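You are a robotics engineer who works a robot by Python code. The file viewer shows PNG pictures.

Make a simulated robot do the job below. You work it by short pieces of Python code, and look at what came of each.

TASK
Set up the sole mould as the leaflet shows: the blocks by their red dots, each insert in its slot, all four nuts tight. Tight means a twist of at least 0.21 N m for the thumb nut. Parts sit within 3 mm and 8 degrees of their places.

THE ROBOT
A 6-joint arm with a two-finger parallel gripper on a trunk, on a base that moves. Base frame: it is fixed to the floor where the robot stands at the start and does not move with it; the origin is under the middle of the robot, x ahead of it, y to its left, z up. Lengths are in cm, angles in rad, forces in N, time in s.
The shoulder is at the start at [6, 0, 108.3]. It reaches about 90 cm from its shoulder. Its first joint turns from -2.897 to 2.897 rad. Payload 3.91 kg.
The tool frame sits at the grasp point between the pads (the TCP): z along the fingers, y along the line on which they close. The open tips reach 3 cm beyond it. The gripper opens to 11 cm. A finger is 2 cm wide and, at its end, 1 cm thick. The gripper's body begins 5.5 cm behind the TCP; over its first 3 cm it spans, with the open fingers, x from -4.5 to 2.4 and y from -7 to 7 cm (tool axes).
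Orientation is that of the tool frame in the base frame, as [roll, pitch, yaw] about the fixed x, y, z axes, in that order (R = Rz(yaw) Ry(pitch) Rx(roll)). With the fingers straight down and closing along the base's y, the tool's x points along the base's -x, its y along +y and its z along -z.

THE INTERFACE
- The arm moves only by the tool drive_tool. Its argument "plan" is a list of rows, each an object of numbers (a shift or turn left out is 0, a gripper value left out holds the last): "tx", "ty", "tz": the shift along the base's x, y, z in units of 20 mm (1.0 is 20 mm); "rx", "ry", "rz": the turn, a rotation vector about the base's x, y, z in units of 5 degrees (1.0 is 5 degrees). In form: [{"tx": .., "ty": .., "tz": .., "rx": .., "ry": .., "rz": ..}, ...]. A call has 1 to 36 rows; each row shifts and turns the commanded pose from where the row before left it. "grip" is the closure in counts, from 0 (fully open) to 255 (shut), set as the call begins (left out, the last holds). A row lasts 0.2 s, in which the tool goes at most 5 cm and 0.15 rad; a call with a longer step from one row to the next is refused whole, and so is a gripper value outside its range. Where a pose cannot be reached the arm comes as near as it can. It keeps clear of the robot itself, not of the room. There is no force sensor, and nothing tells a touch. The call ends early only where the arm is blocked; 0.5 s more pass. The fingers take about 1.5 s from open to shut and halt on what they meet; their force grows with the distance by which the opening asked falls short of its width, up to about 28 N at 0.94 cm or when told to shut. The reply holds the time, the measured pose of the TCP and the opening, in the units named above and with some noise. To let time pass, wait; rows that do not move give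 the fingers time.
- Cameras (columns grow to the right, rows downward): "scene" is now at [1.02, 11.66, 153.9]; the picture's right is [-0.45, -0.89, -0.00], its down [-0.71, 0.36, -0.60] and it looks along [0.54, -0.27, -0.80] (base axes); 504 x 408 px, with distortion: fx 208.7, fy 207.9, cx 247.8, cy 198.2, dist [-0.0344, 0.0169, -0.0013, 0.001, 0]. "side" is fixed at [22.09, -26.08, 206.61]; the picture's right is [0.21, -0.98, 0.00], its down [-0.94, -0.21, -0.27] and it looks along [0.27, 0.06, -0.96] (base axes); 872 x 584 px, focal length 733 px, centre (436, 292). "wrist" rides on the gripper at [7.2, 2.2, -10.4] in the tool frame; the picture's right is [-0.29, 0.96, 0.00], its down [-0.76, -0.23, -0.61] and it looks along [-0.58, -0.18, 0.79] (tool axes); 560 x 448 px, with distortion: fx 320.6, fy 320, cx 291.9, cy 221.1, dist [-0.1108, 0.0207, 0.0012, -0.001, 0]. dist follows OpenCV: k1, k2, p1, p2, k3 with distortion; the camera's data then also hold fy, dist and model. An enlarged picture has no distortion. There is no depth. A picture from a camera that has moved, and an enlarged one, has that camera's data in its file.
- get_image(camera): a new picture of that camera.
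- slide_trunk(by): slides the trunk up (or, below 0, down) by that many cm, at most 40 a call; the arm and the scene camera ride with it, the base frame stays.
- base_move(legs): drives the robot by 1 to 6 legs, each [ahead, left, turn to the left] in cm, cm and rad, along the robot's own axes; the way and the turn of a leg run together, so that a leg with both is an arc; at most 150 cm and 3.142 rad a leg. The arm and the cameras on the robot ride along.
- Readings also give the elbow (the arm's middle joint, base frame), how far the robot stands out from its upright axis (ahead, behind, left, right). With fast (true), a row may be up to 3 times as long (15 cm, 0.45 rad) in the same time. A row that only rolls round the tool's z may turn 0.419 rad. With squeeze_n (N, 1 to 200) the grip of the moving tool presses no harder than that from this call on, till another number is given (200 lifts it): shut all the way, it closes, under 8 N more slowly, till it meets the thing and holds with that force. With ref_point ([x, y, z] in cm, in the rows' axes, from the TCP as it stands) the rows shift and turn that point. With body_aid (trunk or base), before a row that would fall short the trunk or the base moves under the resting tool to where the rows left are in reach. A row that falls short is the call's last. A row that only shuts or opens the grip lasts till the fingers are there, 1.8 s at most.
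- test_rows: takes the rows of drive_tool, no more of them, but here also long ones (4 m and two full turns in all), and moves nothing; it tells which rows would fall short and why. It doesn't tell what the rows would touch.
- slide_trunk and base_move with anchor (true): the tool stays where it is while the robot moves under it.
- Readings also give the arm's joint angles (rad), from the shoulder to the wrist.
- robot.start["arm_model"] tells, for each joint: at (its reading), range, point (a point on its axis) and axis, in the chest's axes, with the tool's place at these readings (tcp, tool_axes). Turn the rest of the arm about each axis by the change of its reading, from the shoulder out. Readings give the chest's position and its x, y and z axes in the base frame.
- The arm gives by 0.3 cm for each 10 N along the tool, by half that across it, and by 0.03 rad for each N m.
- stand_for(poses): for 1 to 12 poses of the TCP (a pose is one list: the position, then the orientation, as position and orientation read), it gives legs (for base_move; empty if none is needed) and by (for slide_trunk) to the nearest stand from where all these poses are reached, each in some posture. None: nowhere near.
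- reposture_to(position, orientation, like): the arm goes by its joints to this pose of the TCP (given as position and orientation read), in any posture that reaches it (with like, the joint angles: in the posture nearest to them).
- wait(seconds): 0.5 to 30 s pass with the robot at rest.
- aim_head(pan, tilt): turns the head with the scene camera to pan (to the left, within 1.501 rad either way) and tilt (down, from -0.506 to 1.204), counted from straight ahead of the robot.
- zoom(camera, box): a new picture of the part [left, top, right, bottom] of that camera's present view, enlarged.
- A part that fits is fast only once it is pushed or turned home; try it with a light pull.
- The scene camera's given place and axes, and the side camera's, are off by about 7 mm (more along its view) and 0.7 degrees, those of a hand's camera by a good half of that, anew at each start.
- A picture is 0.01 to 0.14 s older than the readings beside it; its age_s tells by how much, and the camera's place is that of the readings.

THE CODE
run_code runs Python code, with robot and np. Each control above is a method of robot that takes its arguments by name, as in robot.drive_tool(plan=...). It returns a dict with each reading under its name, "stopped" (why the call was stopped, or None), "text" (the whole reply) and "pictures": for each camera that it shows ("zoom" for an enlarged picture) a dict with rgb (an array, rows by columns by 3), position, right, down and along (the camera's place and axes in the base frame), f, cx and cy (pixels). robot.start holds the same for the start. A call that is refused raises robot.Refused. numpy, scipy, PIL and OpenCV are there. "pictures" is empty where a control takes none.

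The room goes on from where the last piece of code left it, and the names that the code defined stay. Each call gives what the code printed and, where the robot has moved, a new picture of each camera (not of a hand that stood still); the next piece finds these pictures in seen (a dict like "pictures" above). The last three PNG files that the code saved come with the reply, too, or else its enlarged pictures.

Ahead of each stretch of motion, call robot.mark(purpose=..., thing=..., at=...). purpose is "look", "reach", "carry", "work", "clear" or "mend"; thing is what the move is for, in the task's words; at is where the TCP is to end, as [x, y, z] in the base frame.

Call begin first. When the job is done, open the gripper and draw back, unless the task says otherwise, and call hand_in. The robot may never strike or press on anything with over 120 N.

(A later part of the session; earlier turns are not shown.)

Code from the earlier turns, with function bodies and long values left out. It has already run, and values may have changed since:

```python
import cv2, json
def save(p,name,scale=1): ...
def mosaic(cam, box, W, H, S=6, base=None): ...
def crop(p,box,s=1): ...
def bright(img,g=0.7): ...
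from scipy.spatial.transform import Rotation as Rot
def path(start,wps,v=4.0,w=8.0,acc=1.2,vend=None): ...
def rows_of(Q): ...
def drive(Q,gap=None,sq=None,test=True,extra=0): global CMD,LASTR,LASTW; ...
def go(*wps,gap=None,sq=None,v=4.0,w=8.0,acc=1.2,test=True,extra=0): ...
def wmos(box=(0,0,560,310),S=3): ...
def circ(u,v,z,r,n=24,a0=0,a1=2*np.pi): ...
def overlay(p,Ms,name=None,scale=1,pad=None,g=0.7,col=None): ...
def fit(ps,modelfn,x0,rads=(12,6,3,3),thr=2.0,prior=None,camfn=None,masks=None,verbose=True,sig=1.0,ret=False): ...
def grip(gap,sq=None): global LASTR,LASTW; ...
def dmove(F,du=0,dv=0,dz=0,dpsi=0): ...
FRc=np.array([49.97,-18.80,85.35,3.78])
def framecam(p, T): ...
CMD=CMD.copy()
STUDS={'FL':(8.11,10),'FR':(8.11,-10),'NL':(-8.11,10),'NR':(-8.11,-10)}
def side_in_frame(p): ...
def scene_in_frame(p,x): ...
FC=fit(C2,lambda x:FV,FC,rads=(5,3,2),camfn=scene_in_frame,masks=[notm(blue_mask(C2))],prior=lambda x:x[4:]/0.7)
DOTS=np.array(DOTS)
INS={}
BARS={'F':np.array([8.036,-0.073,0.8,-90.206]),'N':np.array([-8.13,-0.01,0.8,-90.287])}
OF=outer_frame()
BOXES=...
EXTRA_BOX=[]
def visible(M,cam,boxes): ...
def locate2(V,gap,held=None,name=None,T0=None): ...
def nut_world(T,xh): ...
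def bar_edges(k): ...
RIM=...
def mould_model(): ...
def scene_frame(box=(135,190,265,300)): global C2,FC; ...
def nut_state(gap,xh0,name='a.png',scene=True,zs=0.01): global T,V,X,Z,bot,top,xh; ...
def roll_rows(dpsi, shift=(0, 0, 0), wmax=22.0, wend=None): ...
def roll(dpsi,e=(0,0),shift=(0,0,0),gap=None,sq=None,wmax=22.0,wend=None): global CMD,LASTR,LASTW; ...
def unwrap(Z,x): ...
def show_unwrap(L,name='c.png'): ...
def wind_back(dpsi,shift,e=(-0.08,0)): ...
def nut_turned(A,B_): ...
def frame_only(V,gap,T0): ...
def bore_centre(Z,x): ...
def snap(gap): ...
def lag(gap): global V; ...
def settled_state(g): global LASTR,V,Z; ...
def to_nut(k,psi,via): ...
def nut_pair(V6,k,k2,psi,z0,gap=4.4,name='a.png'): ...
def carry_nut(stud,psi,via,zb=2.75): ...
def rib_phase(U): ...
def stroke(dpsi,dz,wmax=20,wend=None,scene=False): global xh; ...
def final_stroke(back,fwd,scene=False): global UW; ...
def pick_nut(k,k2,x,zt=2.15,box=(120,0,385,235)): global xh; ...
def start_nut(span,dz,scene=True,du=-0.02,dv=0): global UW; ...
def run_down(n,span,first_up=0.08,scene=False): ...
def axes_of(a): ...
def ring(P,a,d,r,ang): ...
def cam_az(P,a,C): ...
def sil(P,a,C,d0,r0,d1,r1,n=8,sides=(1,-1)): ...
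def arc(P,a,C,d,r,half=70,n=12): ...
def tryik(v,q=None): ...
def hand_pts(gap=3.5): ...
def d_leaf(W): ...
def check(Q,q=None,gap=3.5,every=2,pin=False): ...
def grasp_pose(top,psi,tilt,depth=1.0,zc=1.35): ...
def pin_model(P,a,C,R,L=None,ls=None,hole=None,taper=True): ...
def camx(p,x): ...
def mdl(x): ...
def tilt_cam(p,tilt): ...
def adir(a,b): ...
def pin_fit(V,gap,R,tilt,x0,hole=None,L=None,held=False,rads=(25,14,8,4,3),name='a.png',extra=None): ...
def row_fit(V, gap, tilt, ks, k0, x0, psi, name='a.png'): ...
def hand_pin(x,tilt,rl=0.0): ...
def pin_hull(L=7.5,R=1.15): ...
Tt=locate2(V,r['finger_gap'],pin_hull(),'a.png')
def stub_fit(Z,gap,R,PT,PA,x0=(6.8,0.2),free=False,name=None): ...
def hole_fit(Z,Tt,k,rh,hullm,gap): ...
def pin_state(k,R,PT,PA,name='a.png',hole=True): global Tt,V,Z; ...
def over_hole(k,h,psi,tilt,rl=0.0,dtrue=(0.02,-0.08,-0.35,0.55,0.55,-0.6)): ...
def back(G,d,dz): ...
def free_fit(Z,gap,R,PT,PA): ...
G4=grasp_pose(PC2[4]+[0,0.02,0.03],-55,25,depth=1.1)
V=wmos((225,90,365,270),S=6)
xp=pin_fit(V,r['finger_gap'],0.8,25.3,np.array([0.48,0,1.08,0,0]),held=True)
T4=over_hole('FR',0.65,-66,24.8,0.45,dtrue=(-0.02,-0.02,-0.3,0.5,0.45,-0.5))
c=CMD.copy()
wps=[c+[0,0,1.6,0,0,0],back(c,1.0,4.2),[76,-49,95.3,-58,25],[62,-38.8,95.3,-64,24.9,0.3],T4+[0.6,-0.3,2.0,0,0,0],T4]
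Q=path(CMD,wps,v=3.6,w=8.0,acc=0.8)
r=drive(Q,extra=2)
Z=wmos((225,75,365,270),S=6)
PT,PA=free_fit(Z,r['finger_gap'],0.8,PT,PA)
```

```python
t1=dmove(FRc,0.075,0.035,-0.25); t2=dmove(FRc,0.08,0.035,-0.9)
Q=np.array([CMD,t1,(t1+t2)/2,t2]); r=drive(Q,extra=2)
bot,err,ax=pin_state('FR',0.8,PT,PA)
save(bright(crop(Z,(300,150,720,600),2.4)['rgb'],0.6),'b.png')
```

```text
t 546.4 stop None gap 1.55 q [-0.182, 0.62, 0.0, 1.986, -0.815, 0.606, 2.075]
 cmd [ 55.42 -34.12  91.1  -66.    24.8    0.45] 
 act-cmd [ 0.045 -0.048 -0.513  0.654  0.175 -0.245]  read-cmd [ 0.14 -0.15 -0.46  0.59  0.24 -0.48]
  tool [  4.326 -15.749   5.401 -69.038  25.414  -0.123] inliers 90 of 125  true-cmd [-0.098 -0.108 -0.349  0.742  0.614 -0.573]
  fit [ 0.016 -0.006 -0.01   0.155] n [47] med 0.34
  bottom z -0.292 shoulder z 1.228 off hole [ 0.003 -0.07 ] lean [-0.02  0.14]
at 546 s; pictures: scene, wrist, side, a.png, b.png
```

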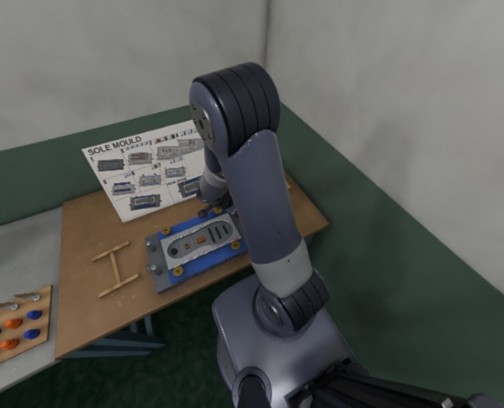

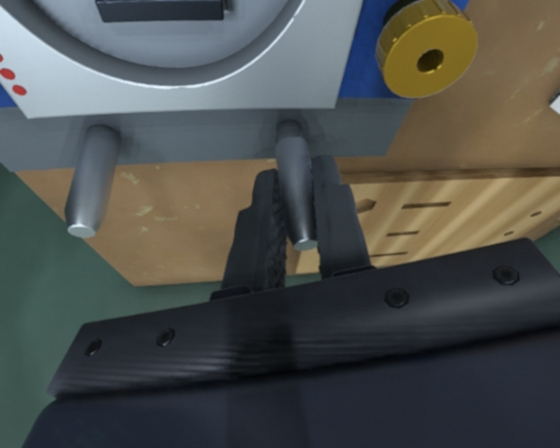

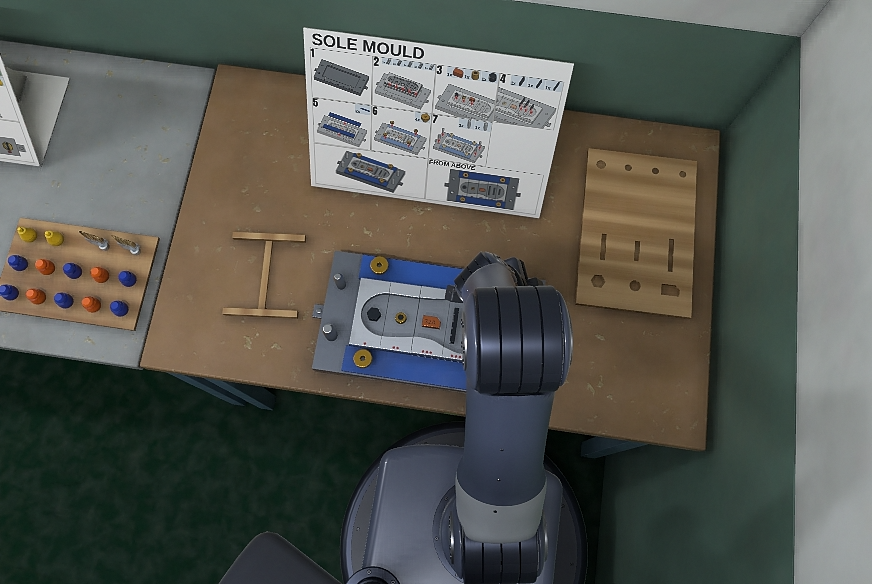

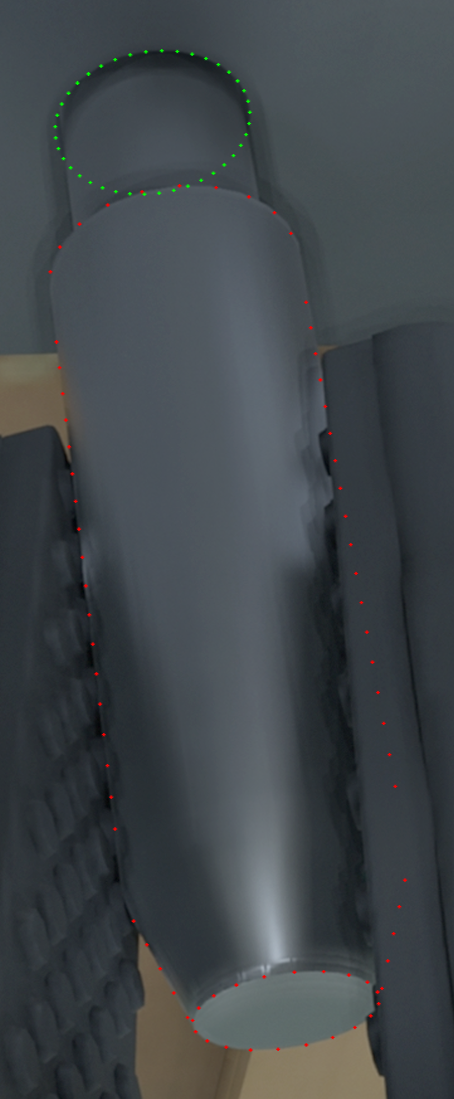

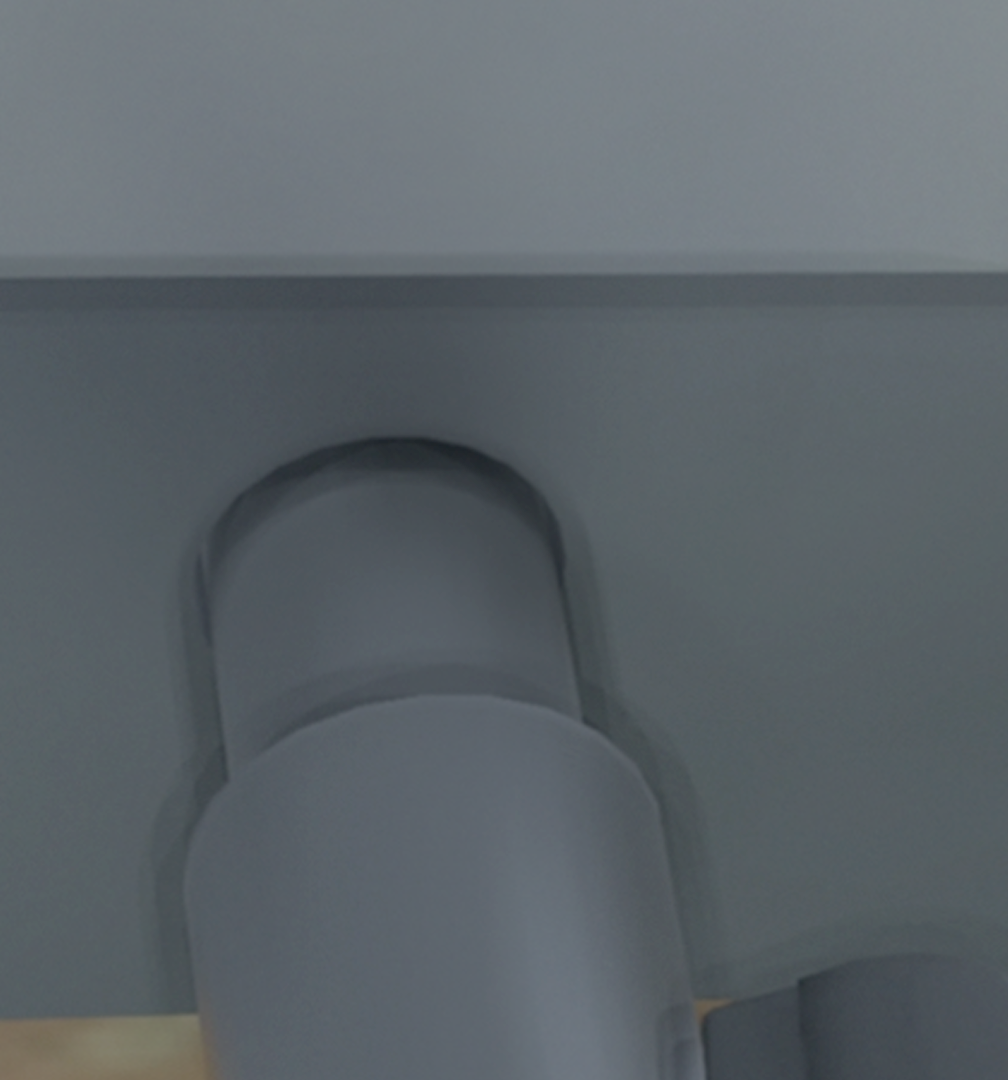

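```python
r=go(dmove(FRc,0.01,0.07,-1.46),v=0.6,acc=0.3,extra=2)
bot,err,ax=pin_state('FR',0.8,PT,PA)
c=CMD.copy()
wps=[c+[0,0.1,2.5,0,0,0],c+[0.1,0.0,6.5,0,0,-0.2],[57,-41,101,-66,20,0],[58,-51,104,-66,10,0]]
Q=path(CMD,wps,v=3.5,w=8.0,acc=0.8); print(len(Q)); q=check(Q,gap=11,every=2); print(Q[:7,:3].round(2)); print(robot.test_rows(plan=rows_of(Q))['text'])
```

```text
t 547.9 stop None gap 1.55 q [-0.187, 0.66, 0.0, 1.984, -0.857, 0.586, 2.129]
 cmd [ 55.42 -34.04  89.64 -66.    24.8    0.45] 
 act-cmd [ 0.011 -0.097 -0.12   0.749  0.464 -0.476]  read-cmd [ 0.11 -0.13 -0.28  0.76  0.41 -0.48]
  tool [  4.359 -15.702   4.17  -69.041  25.61   -0.22 ] inliers 77 of 96  true-cmd [-0.075 -0.131 -0.12   0.739  0.81  -0.67 ]
  fit [ 0.059 -0.017 -0.027  0.046] n [44] med 0.6
  bottom z -1.538 shoulder z -0.018 off hole [ 0.043 -0.097] lean [-0.04  0.46]
13
0 [ 55.4 -34.   89.6 -66.   24.8   0.4] [-0.19  0.65  0.    1.99 -0.84  0.59  2.13] dq 0.02 e 0.0 leaf 13.0 wall 30.2
2 [ 55.4 -34.   91.2 -66.   24.8   0.4] [-0.19  0.6   0.    1.99 -0.79  0.62  2.07] dq 0.04 e 0.0 leaf 13.7 wall 30.3
4 [ 55.5 -34.   95.8 -66.   24.8   0.3] [-0.19  0.48  0.    1.96 -0.66  0.73  1.9 ] dq 0.09 e 0.0 leaf 15.9 wall 30.2
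6 [ 56.6 -38.8 100.  -66.   21.6   0. ] [-0.01  0.38  0.    1.91 -0.51  0.79  1.57] dq 0.18 e 0.0 leaf 17.5 wall 25.2
8 [ 57.5 -45.  102.6 -66.   16.4   0. ] [ 0.21  0.35  0.    1.81 -0.32  0.85  1.2 ] dq 0.19 e 0.0 leaf 19.9 wall 18.3
10 [ 57.9 -49.5 103.7 -66.   11.7   0. ] [ 0.36  0.38  0.    1.71 -0.19  0.92  0.96] dq 0.1 e 0.0 leaf 22.4 wall 13.4
12 [ 58. -51. 104. -66.  10.   0.] [ 0.4   0.4   0.    1.67 -0.15  0.95  0.89] dq 0.02 e 0.0 leaf 23.3 wall 11.7
[[ 55.42 -34.04  89.64]
 [ 55.42 -34.02  90.02]
 [ 55.42 -33.96  91.18]
 [ 55.43 -33.95  93.11]
 [ 55.51 -34.03  95.8 ]
 [ 55.99 -35.84  98.4 ]
 [ 56.62 -38.8  100.02]]
every row is in reach
at 548 s; pictures: scene, wrist, side, a.png
```

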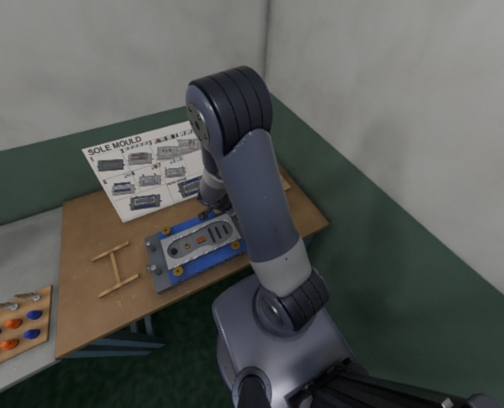

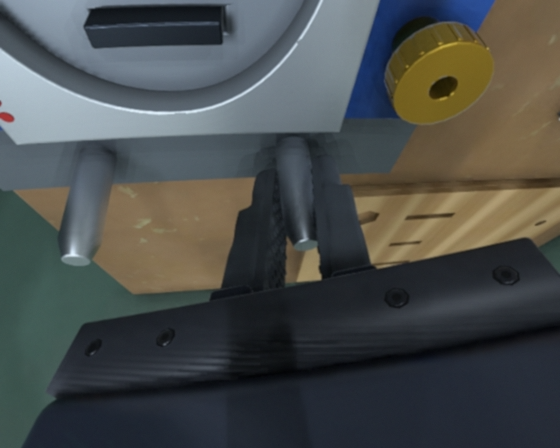

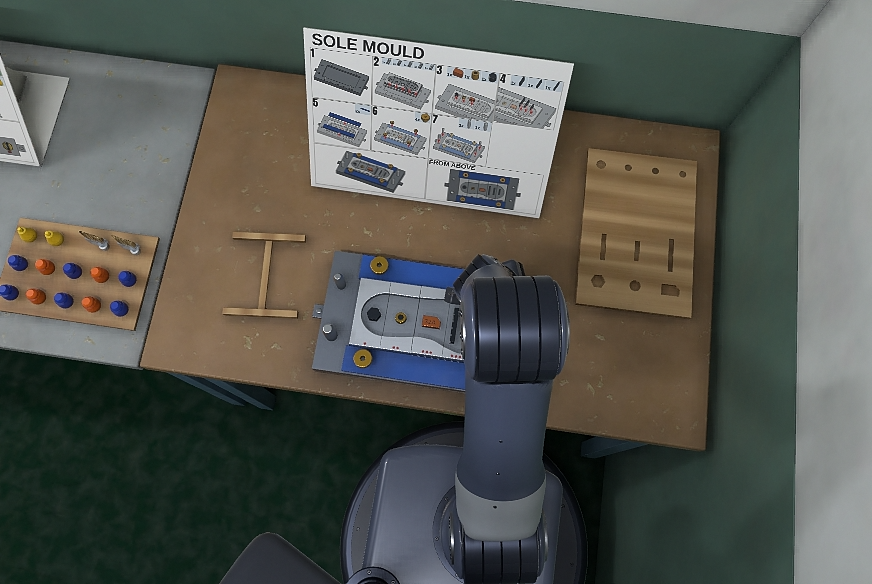

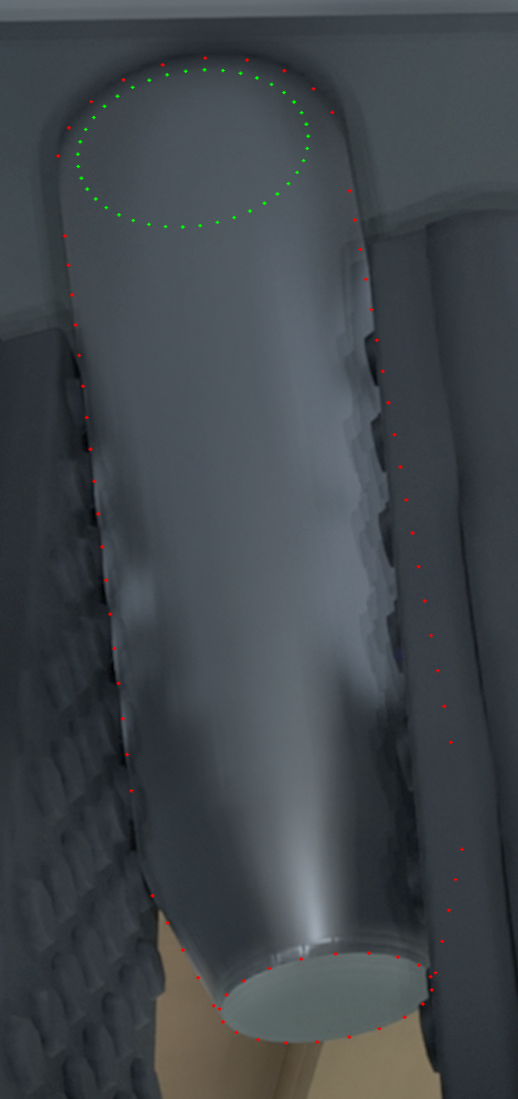

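```python
robot.mark(purpose='clear',thing='sole mould',at=[58,-51,104])
grip(3.0)
r=drive(Q,gap=11,extra=2)
SF=mosaic('side',[300,235,565,410],872,584,6); save(bright(SF['rgb'],0.8),'a.png')
CF=mosaic('scene',[135,192,270,302],504,408,6); save(cv2.resize(bright(CF['rgb'],0.7),None,fx=1.5,fy=1.5,interpolation=cv2.INTER_CUBIC),'b.png')
LFZ=mosaic('side',[320,145,545,215],872,584,6); save(LFZ['rgb'],'c.png')
```

```text
t 548.7 stop None gap 3.03 q [-0.187, 0.665, 0.0, 1.983, -0.86, 0.585, 2.135]
 cmd [ 55.42 -34.04  89.64 -66.    24.8    0.45] 
 act-cmd [ 0.175 -0.138 -0.396  0.721  0.426 -0.532]  read-cmd [ 0.14 -0.14 -0.43  0.82  0.41 -0.48]
t 551.9 stop None gap 10.99 q [0.408, 0.41, 0.0, 1.67, -0.155, 0.942, 0.874]
 cmd [ 58. -51. 104. -66.  10.   0.] 
 act-cmd [ 0.181 -0.136 -0.3    0.541  0.027 -0.028]  read-cmd [ 0.4  -0.39 -0.26  0.59  0.08  0.02]
at 552 s; pictures: scene, wrist, side, a.png, b.png, c.png
```

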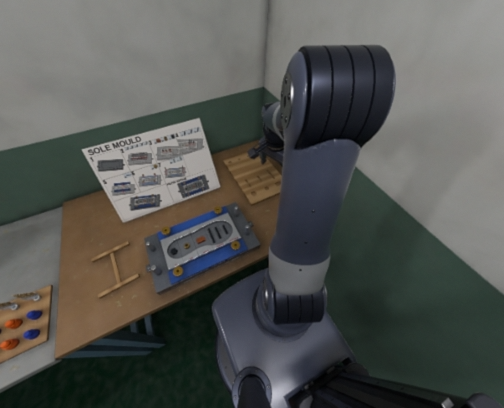

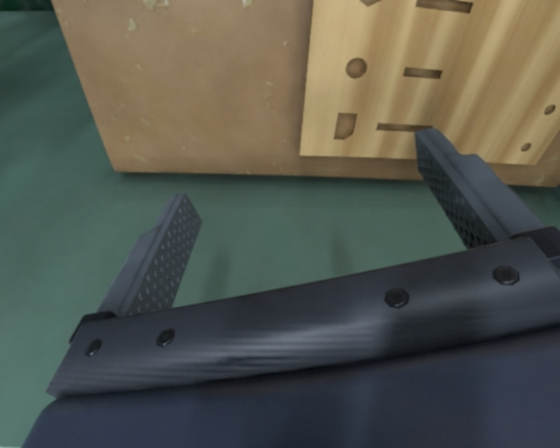

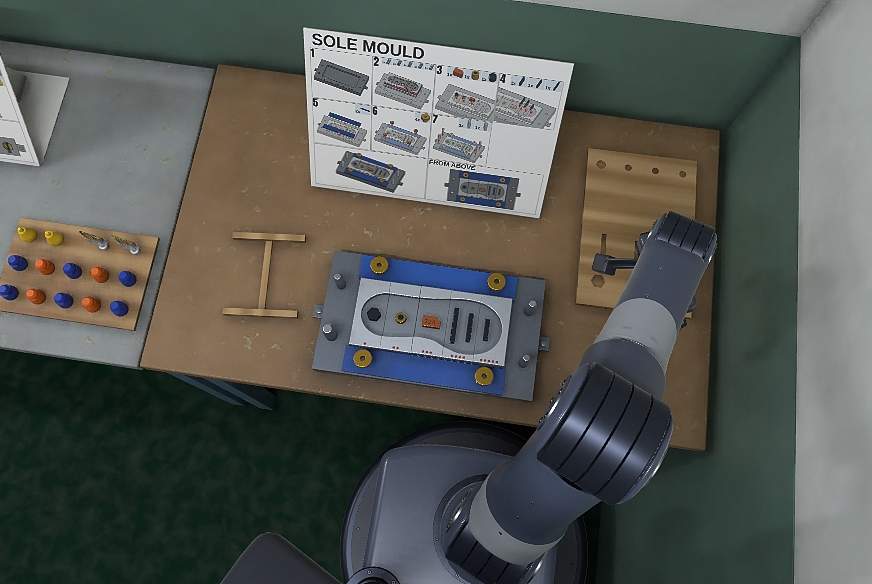

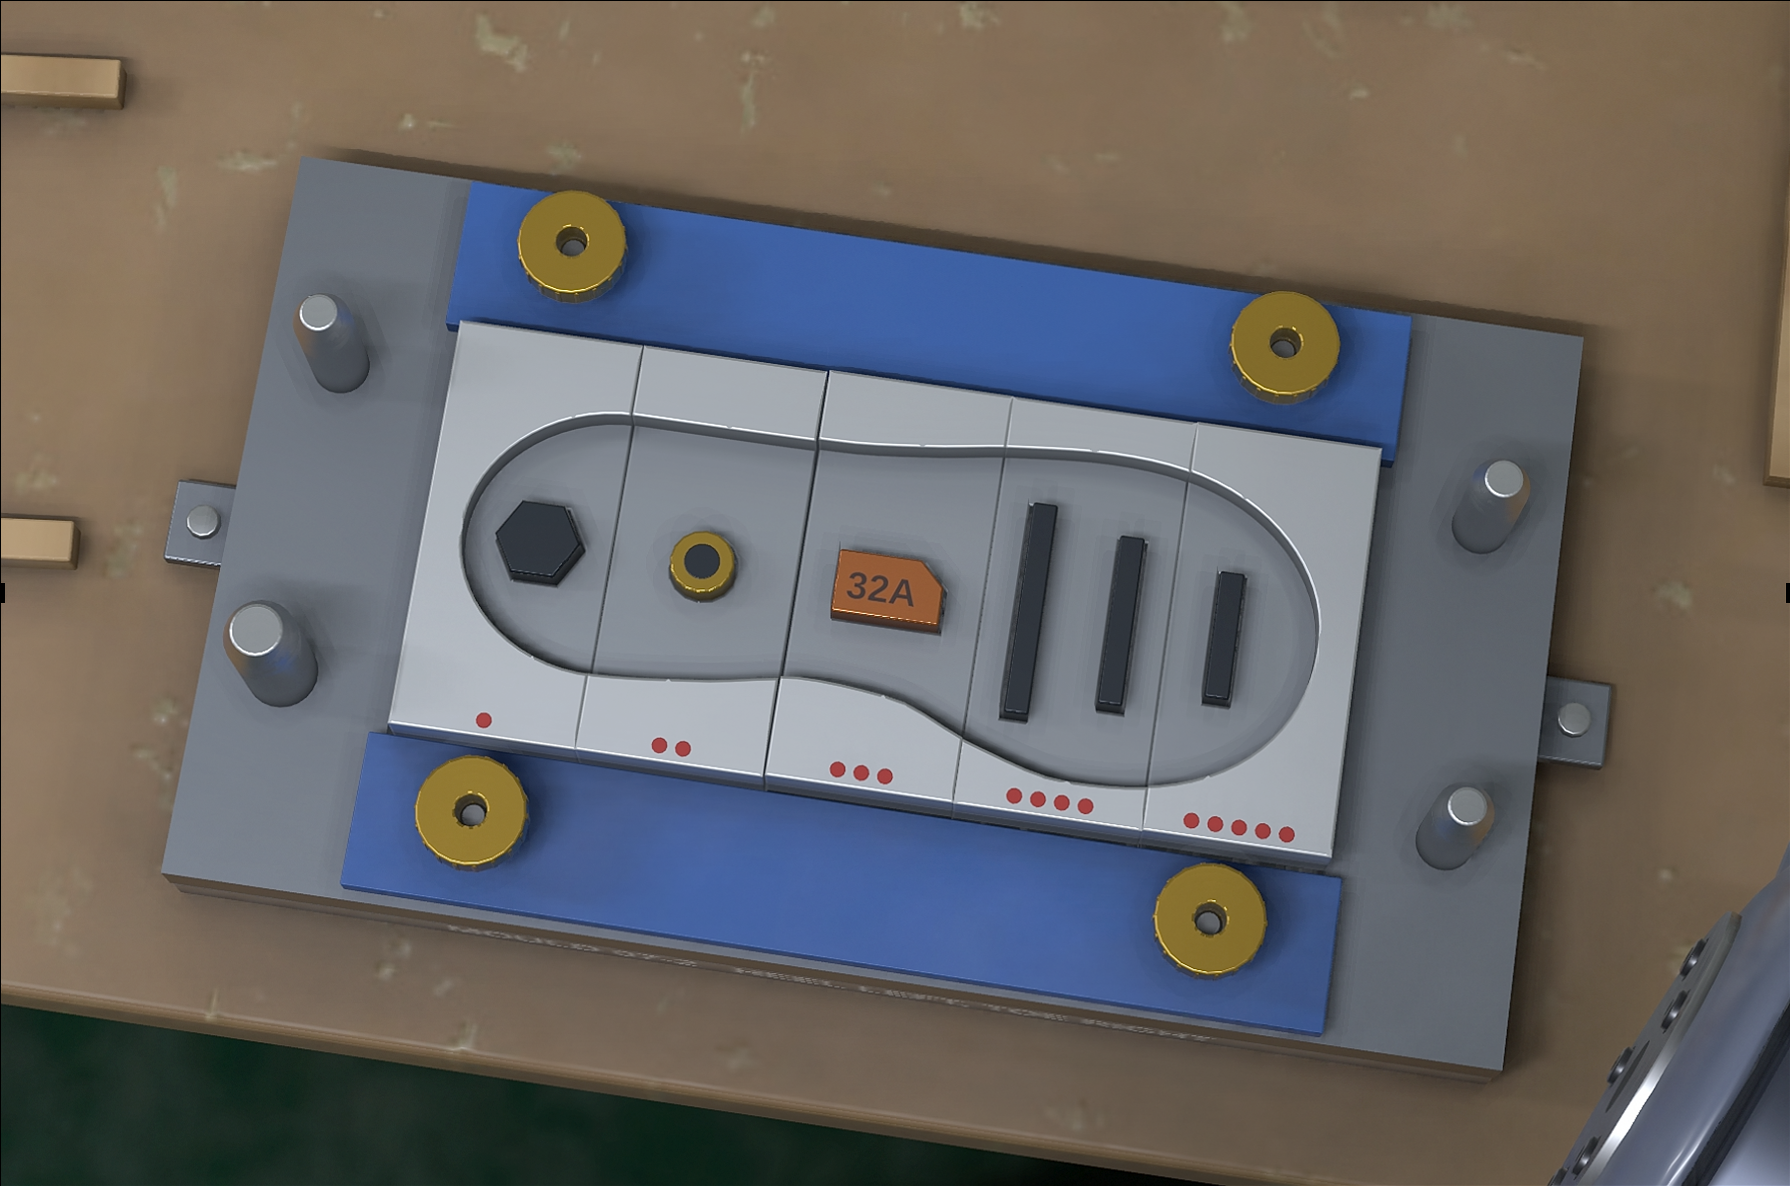

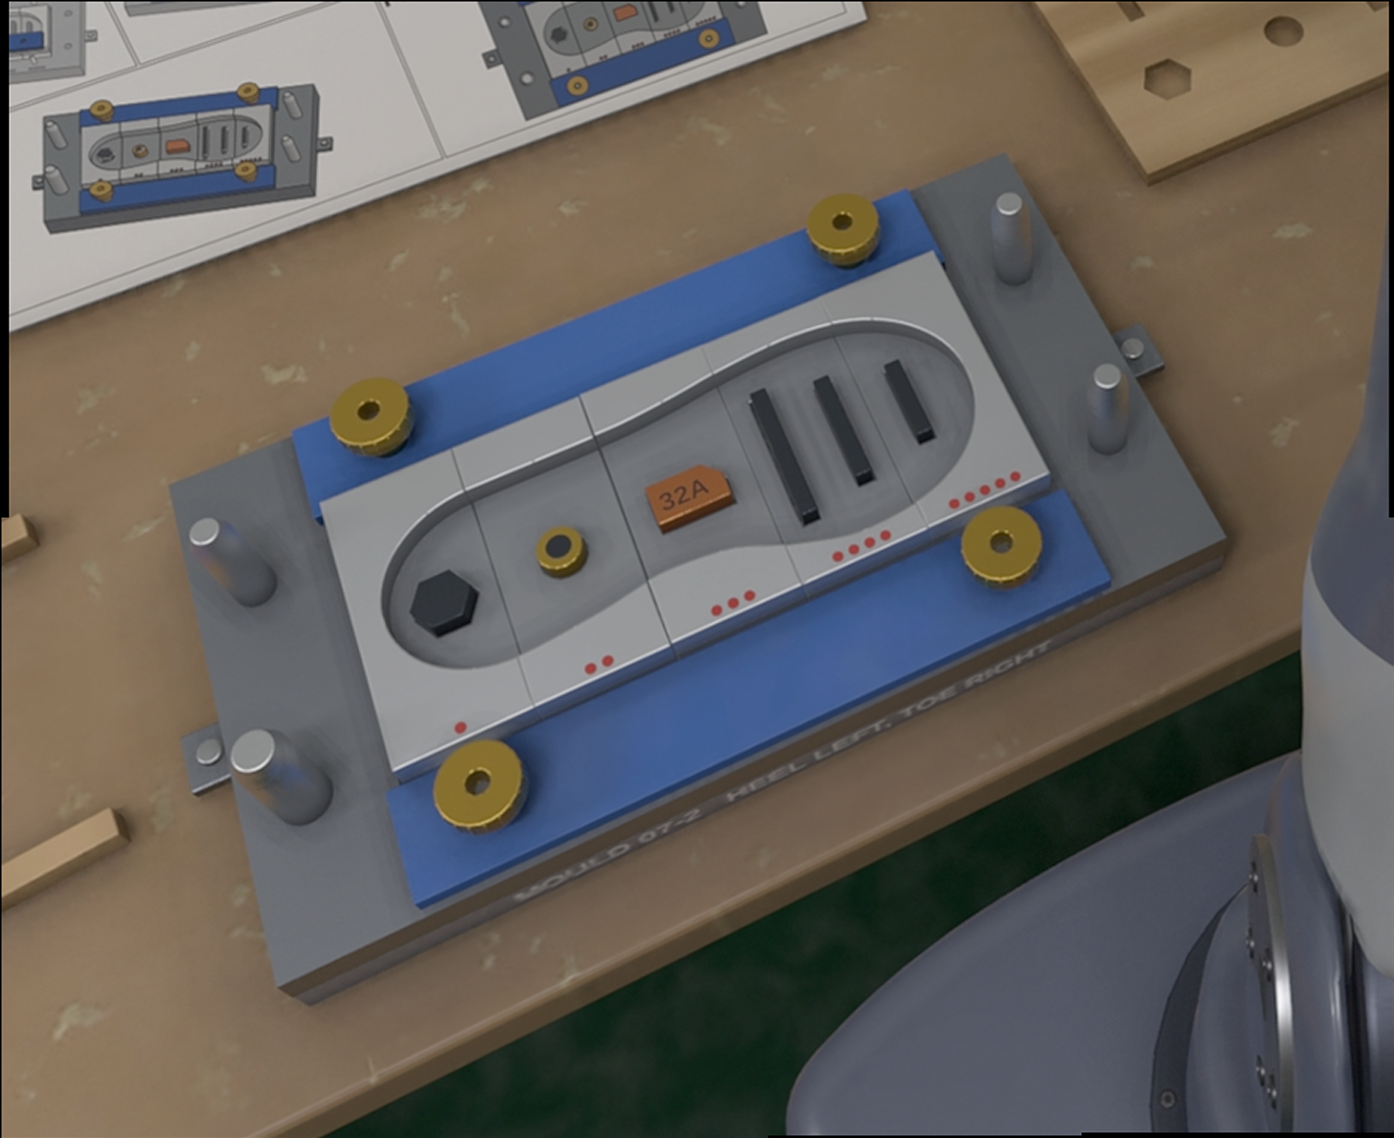

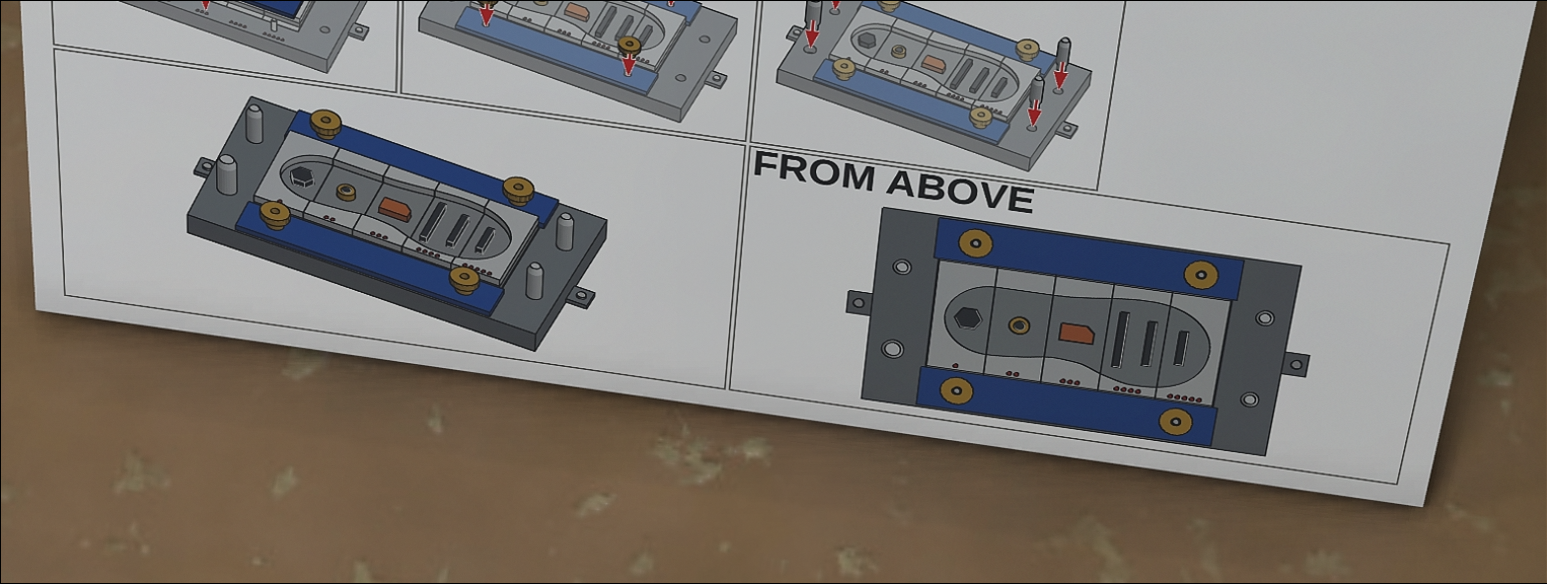

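```python
print(BARS,INS,STUDS)
s=side_in_frame(SF); cc=scene_in_frame(CF,FC)
# refine both cameras on the frame's own edges and the red dots, then fit each part in both views
def refine(c):
    M=np.vstack([OF,RIM]+[circ(d[0],d[1],2.0,d[2],10) for d in DOTS]); M=M[visible(M,c['position'],BOXES+EXTRA_BOX)]
    def cf(p,x):
        q=dict(p); Rm=Rot.from_rotvec(np.radians(x)).as_matrix()
        for k in('right','down','along'): q[k]=Rm@c[k]
        return q
    x=fit(c,lambda x:M,np.zeros(3),rads=(10,5,3),camfn=cf,thr=1.2); return cf(c,x)
s=refine(s); cc=refine(cc); ALL=[]
for k,(u,v) in dict(NL=(-4.5,16.22),FL=(4.5,16.22),NR=(-4.5,-16.22),FR=(4.5,-16.22)).items():
    rr=0.72 if k=='NL' else 0.52
    x=fit([s,cc],lambda x:circ(x[0],x[1],x[2],x[3],30),np.array([u,v,5.2,rr]),rads=(7,4,3),verbose=False); print('pin',k,(x[:3]-[u,v,5.2]).round(2),x[3].round(2)); ALL.append(circ(*x,30))
for u in(-8.11,8.11):
    for v in(10,-10):
        x=fit([s,cc],lambda x:np.vstack([circ(x[0],x[1],x[2],1.47,50),circ(x[0],x[1],x[2],0.42,20)]),np.array([u,v,3.2]),rads=(6,4,3),verbose=False); print('nut',u,v,(x-[u,v,3.2]).round(2)); ALL.append(circ(*x,1.47,30))
overlay(s,[mould_model(),np.vstack(ALL)],'a.png',0.8)
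```

```text
{'F': array([  8.036,  -0.073,   0.8  , -90.206]), 'N': array([ -8.13 ,  -0.01 ,   0.8  , -90.287])} {'hex': array([-0.07467944,  9.69124552,  0.35160877]), 'bush': array([-0.06734144,  5.09135689, -0.00000001]), 'plate': array([-0.01777771, -0.07839096,  0.2784401 ])} {'FL': (8.11, 10), 'FR': (8.11, -10), 'NL': (-8.11, 10), 'NR': (-8.11, -10)}
  fit [ 0.001 -0.002  0.009] n [561] med 0.14
  fit [-0.02   0.017  0.034] n [512] med 0.17
pin NL [ 0.03  0.07 -0.09] 0.71
pin FL [-0.01  0.04 -0.09] 0.51
pin NR [ 0.03 -0.03 -0.09] 0.51
pin FR [ 0.08 -0.   -0.09] 0.51
nut -8.11 10 [ 0.01  0.03 -0.05]
nut -8.11 -10 [ 0.01  0.   -0.02]
nut 8.11 10 [ 0.02  0.02 -0.1 ]
nut 8.11 -10 [ 0.01  0.01 -0.06]
at 552 s; pictures: a.png
```

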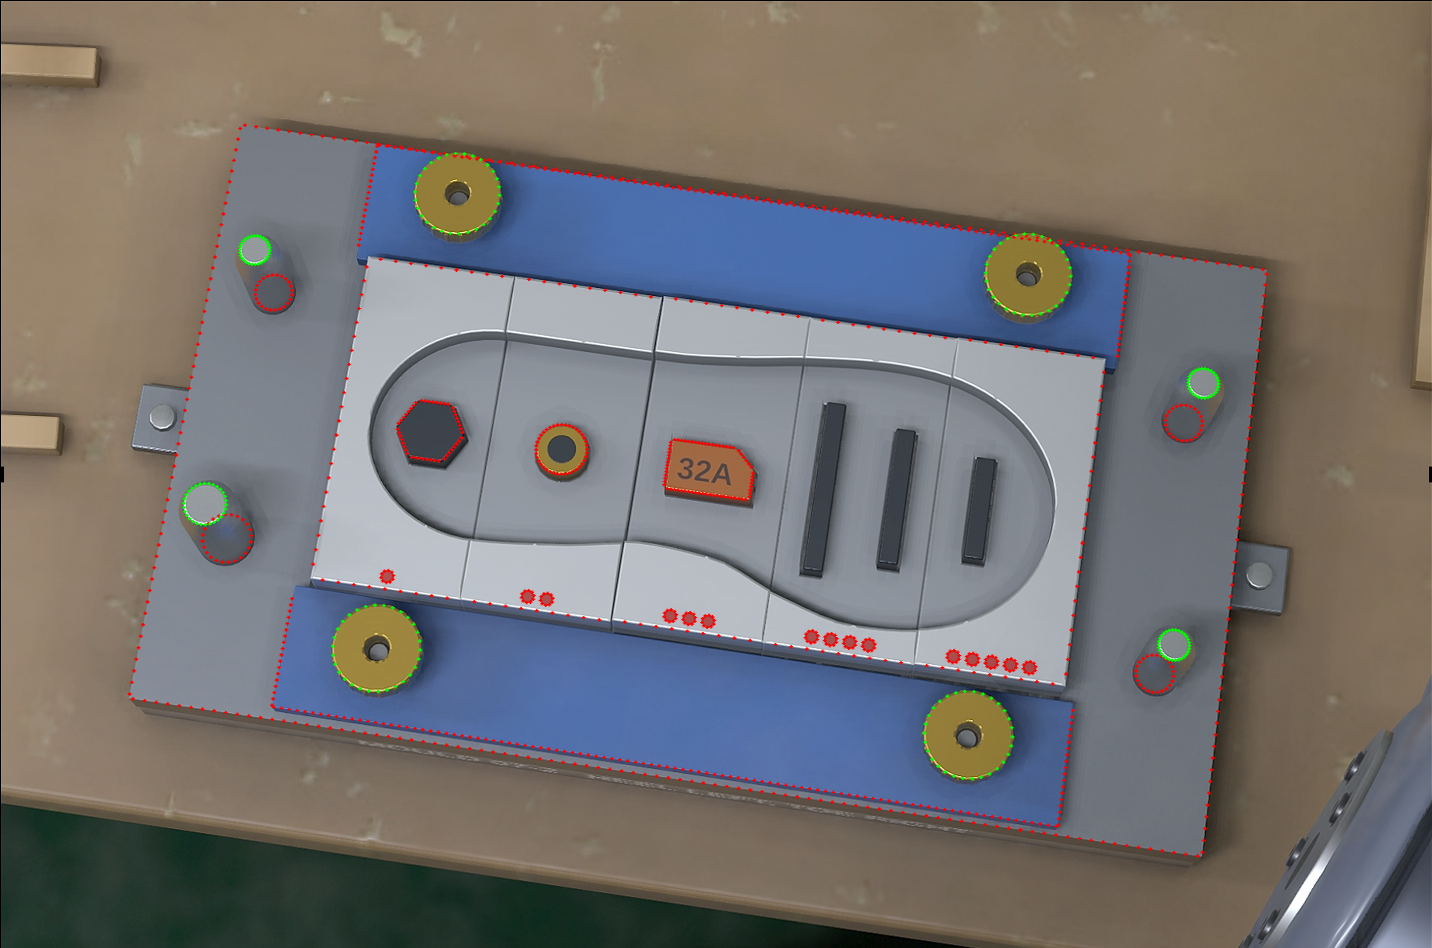

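Request:
hand_in()

```text
Handed in.
```

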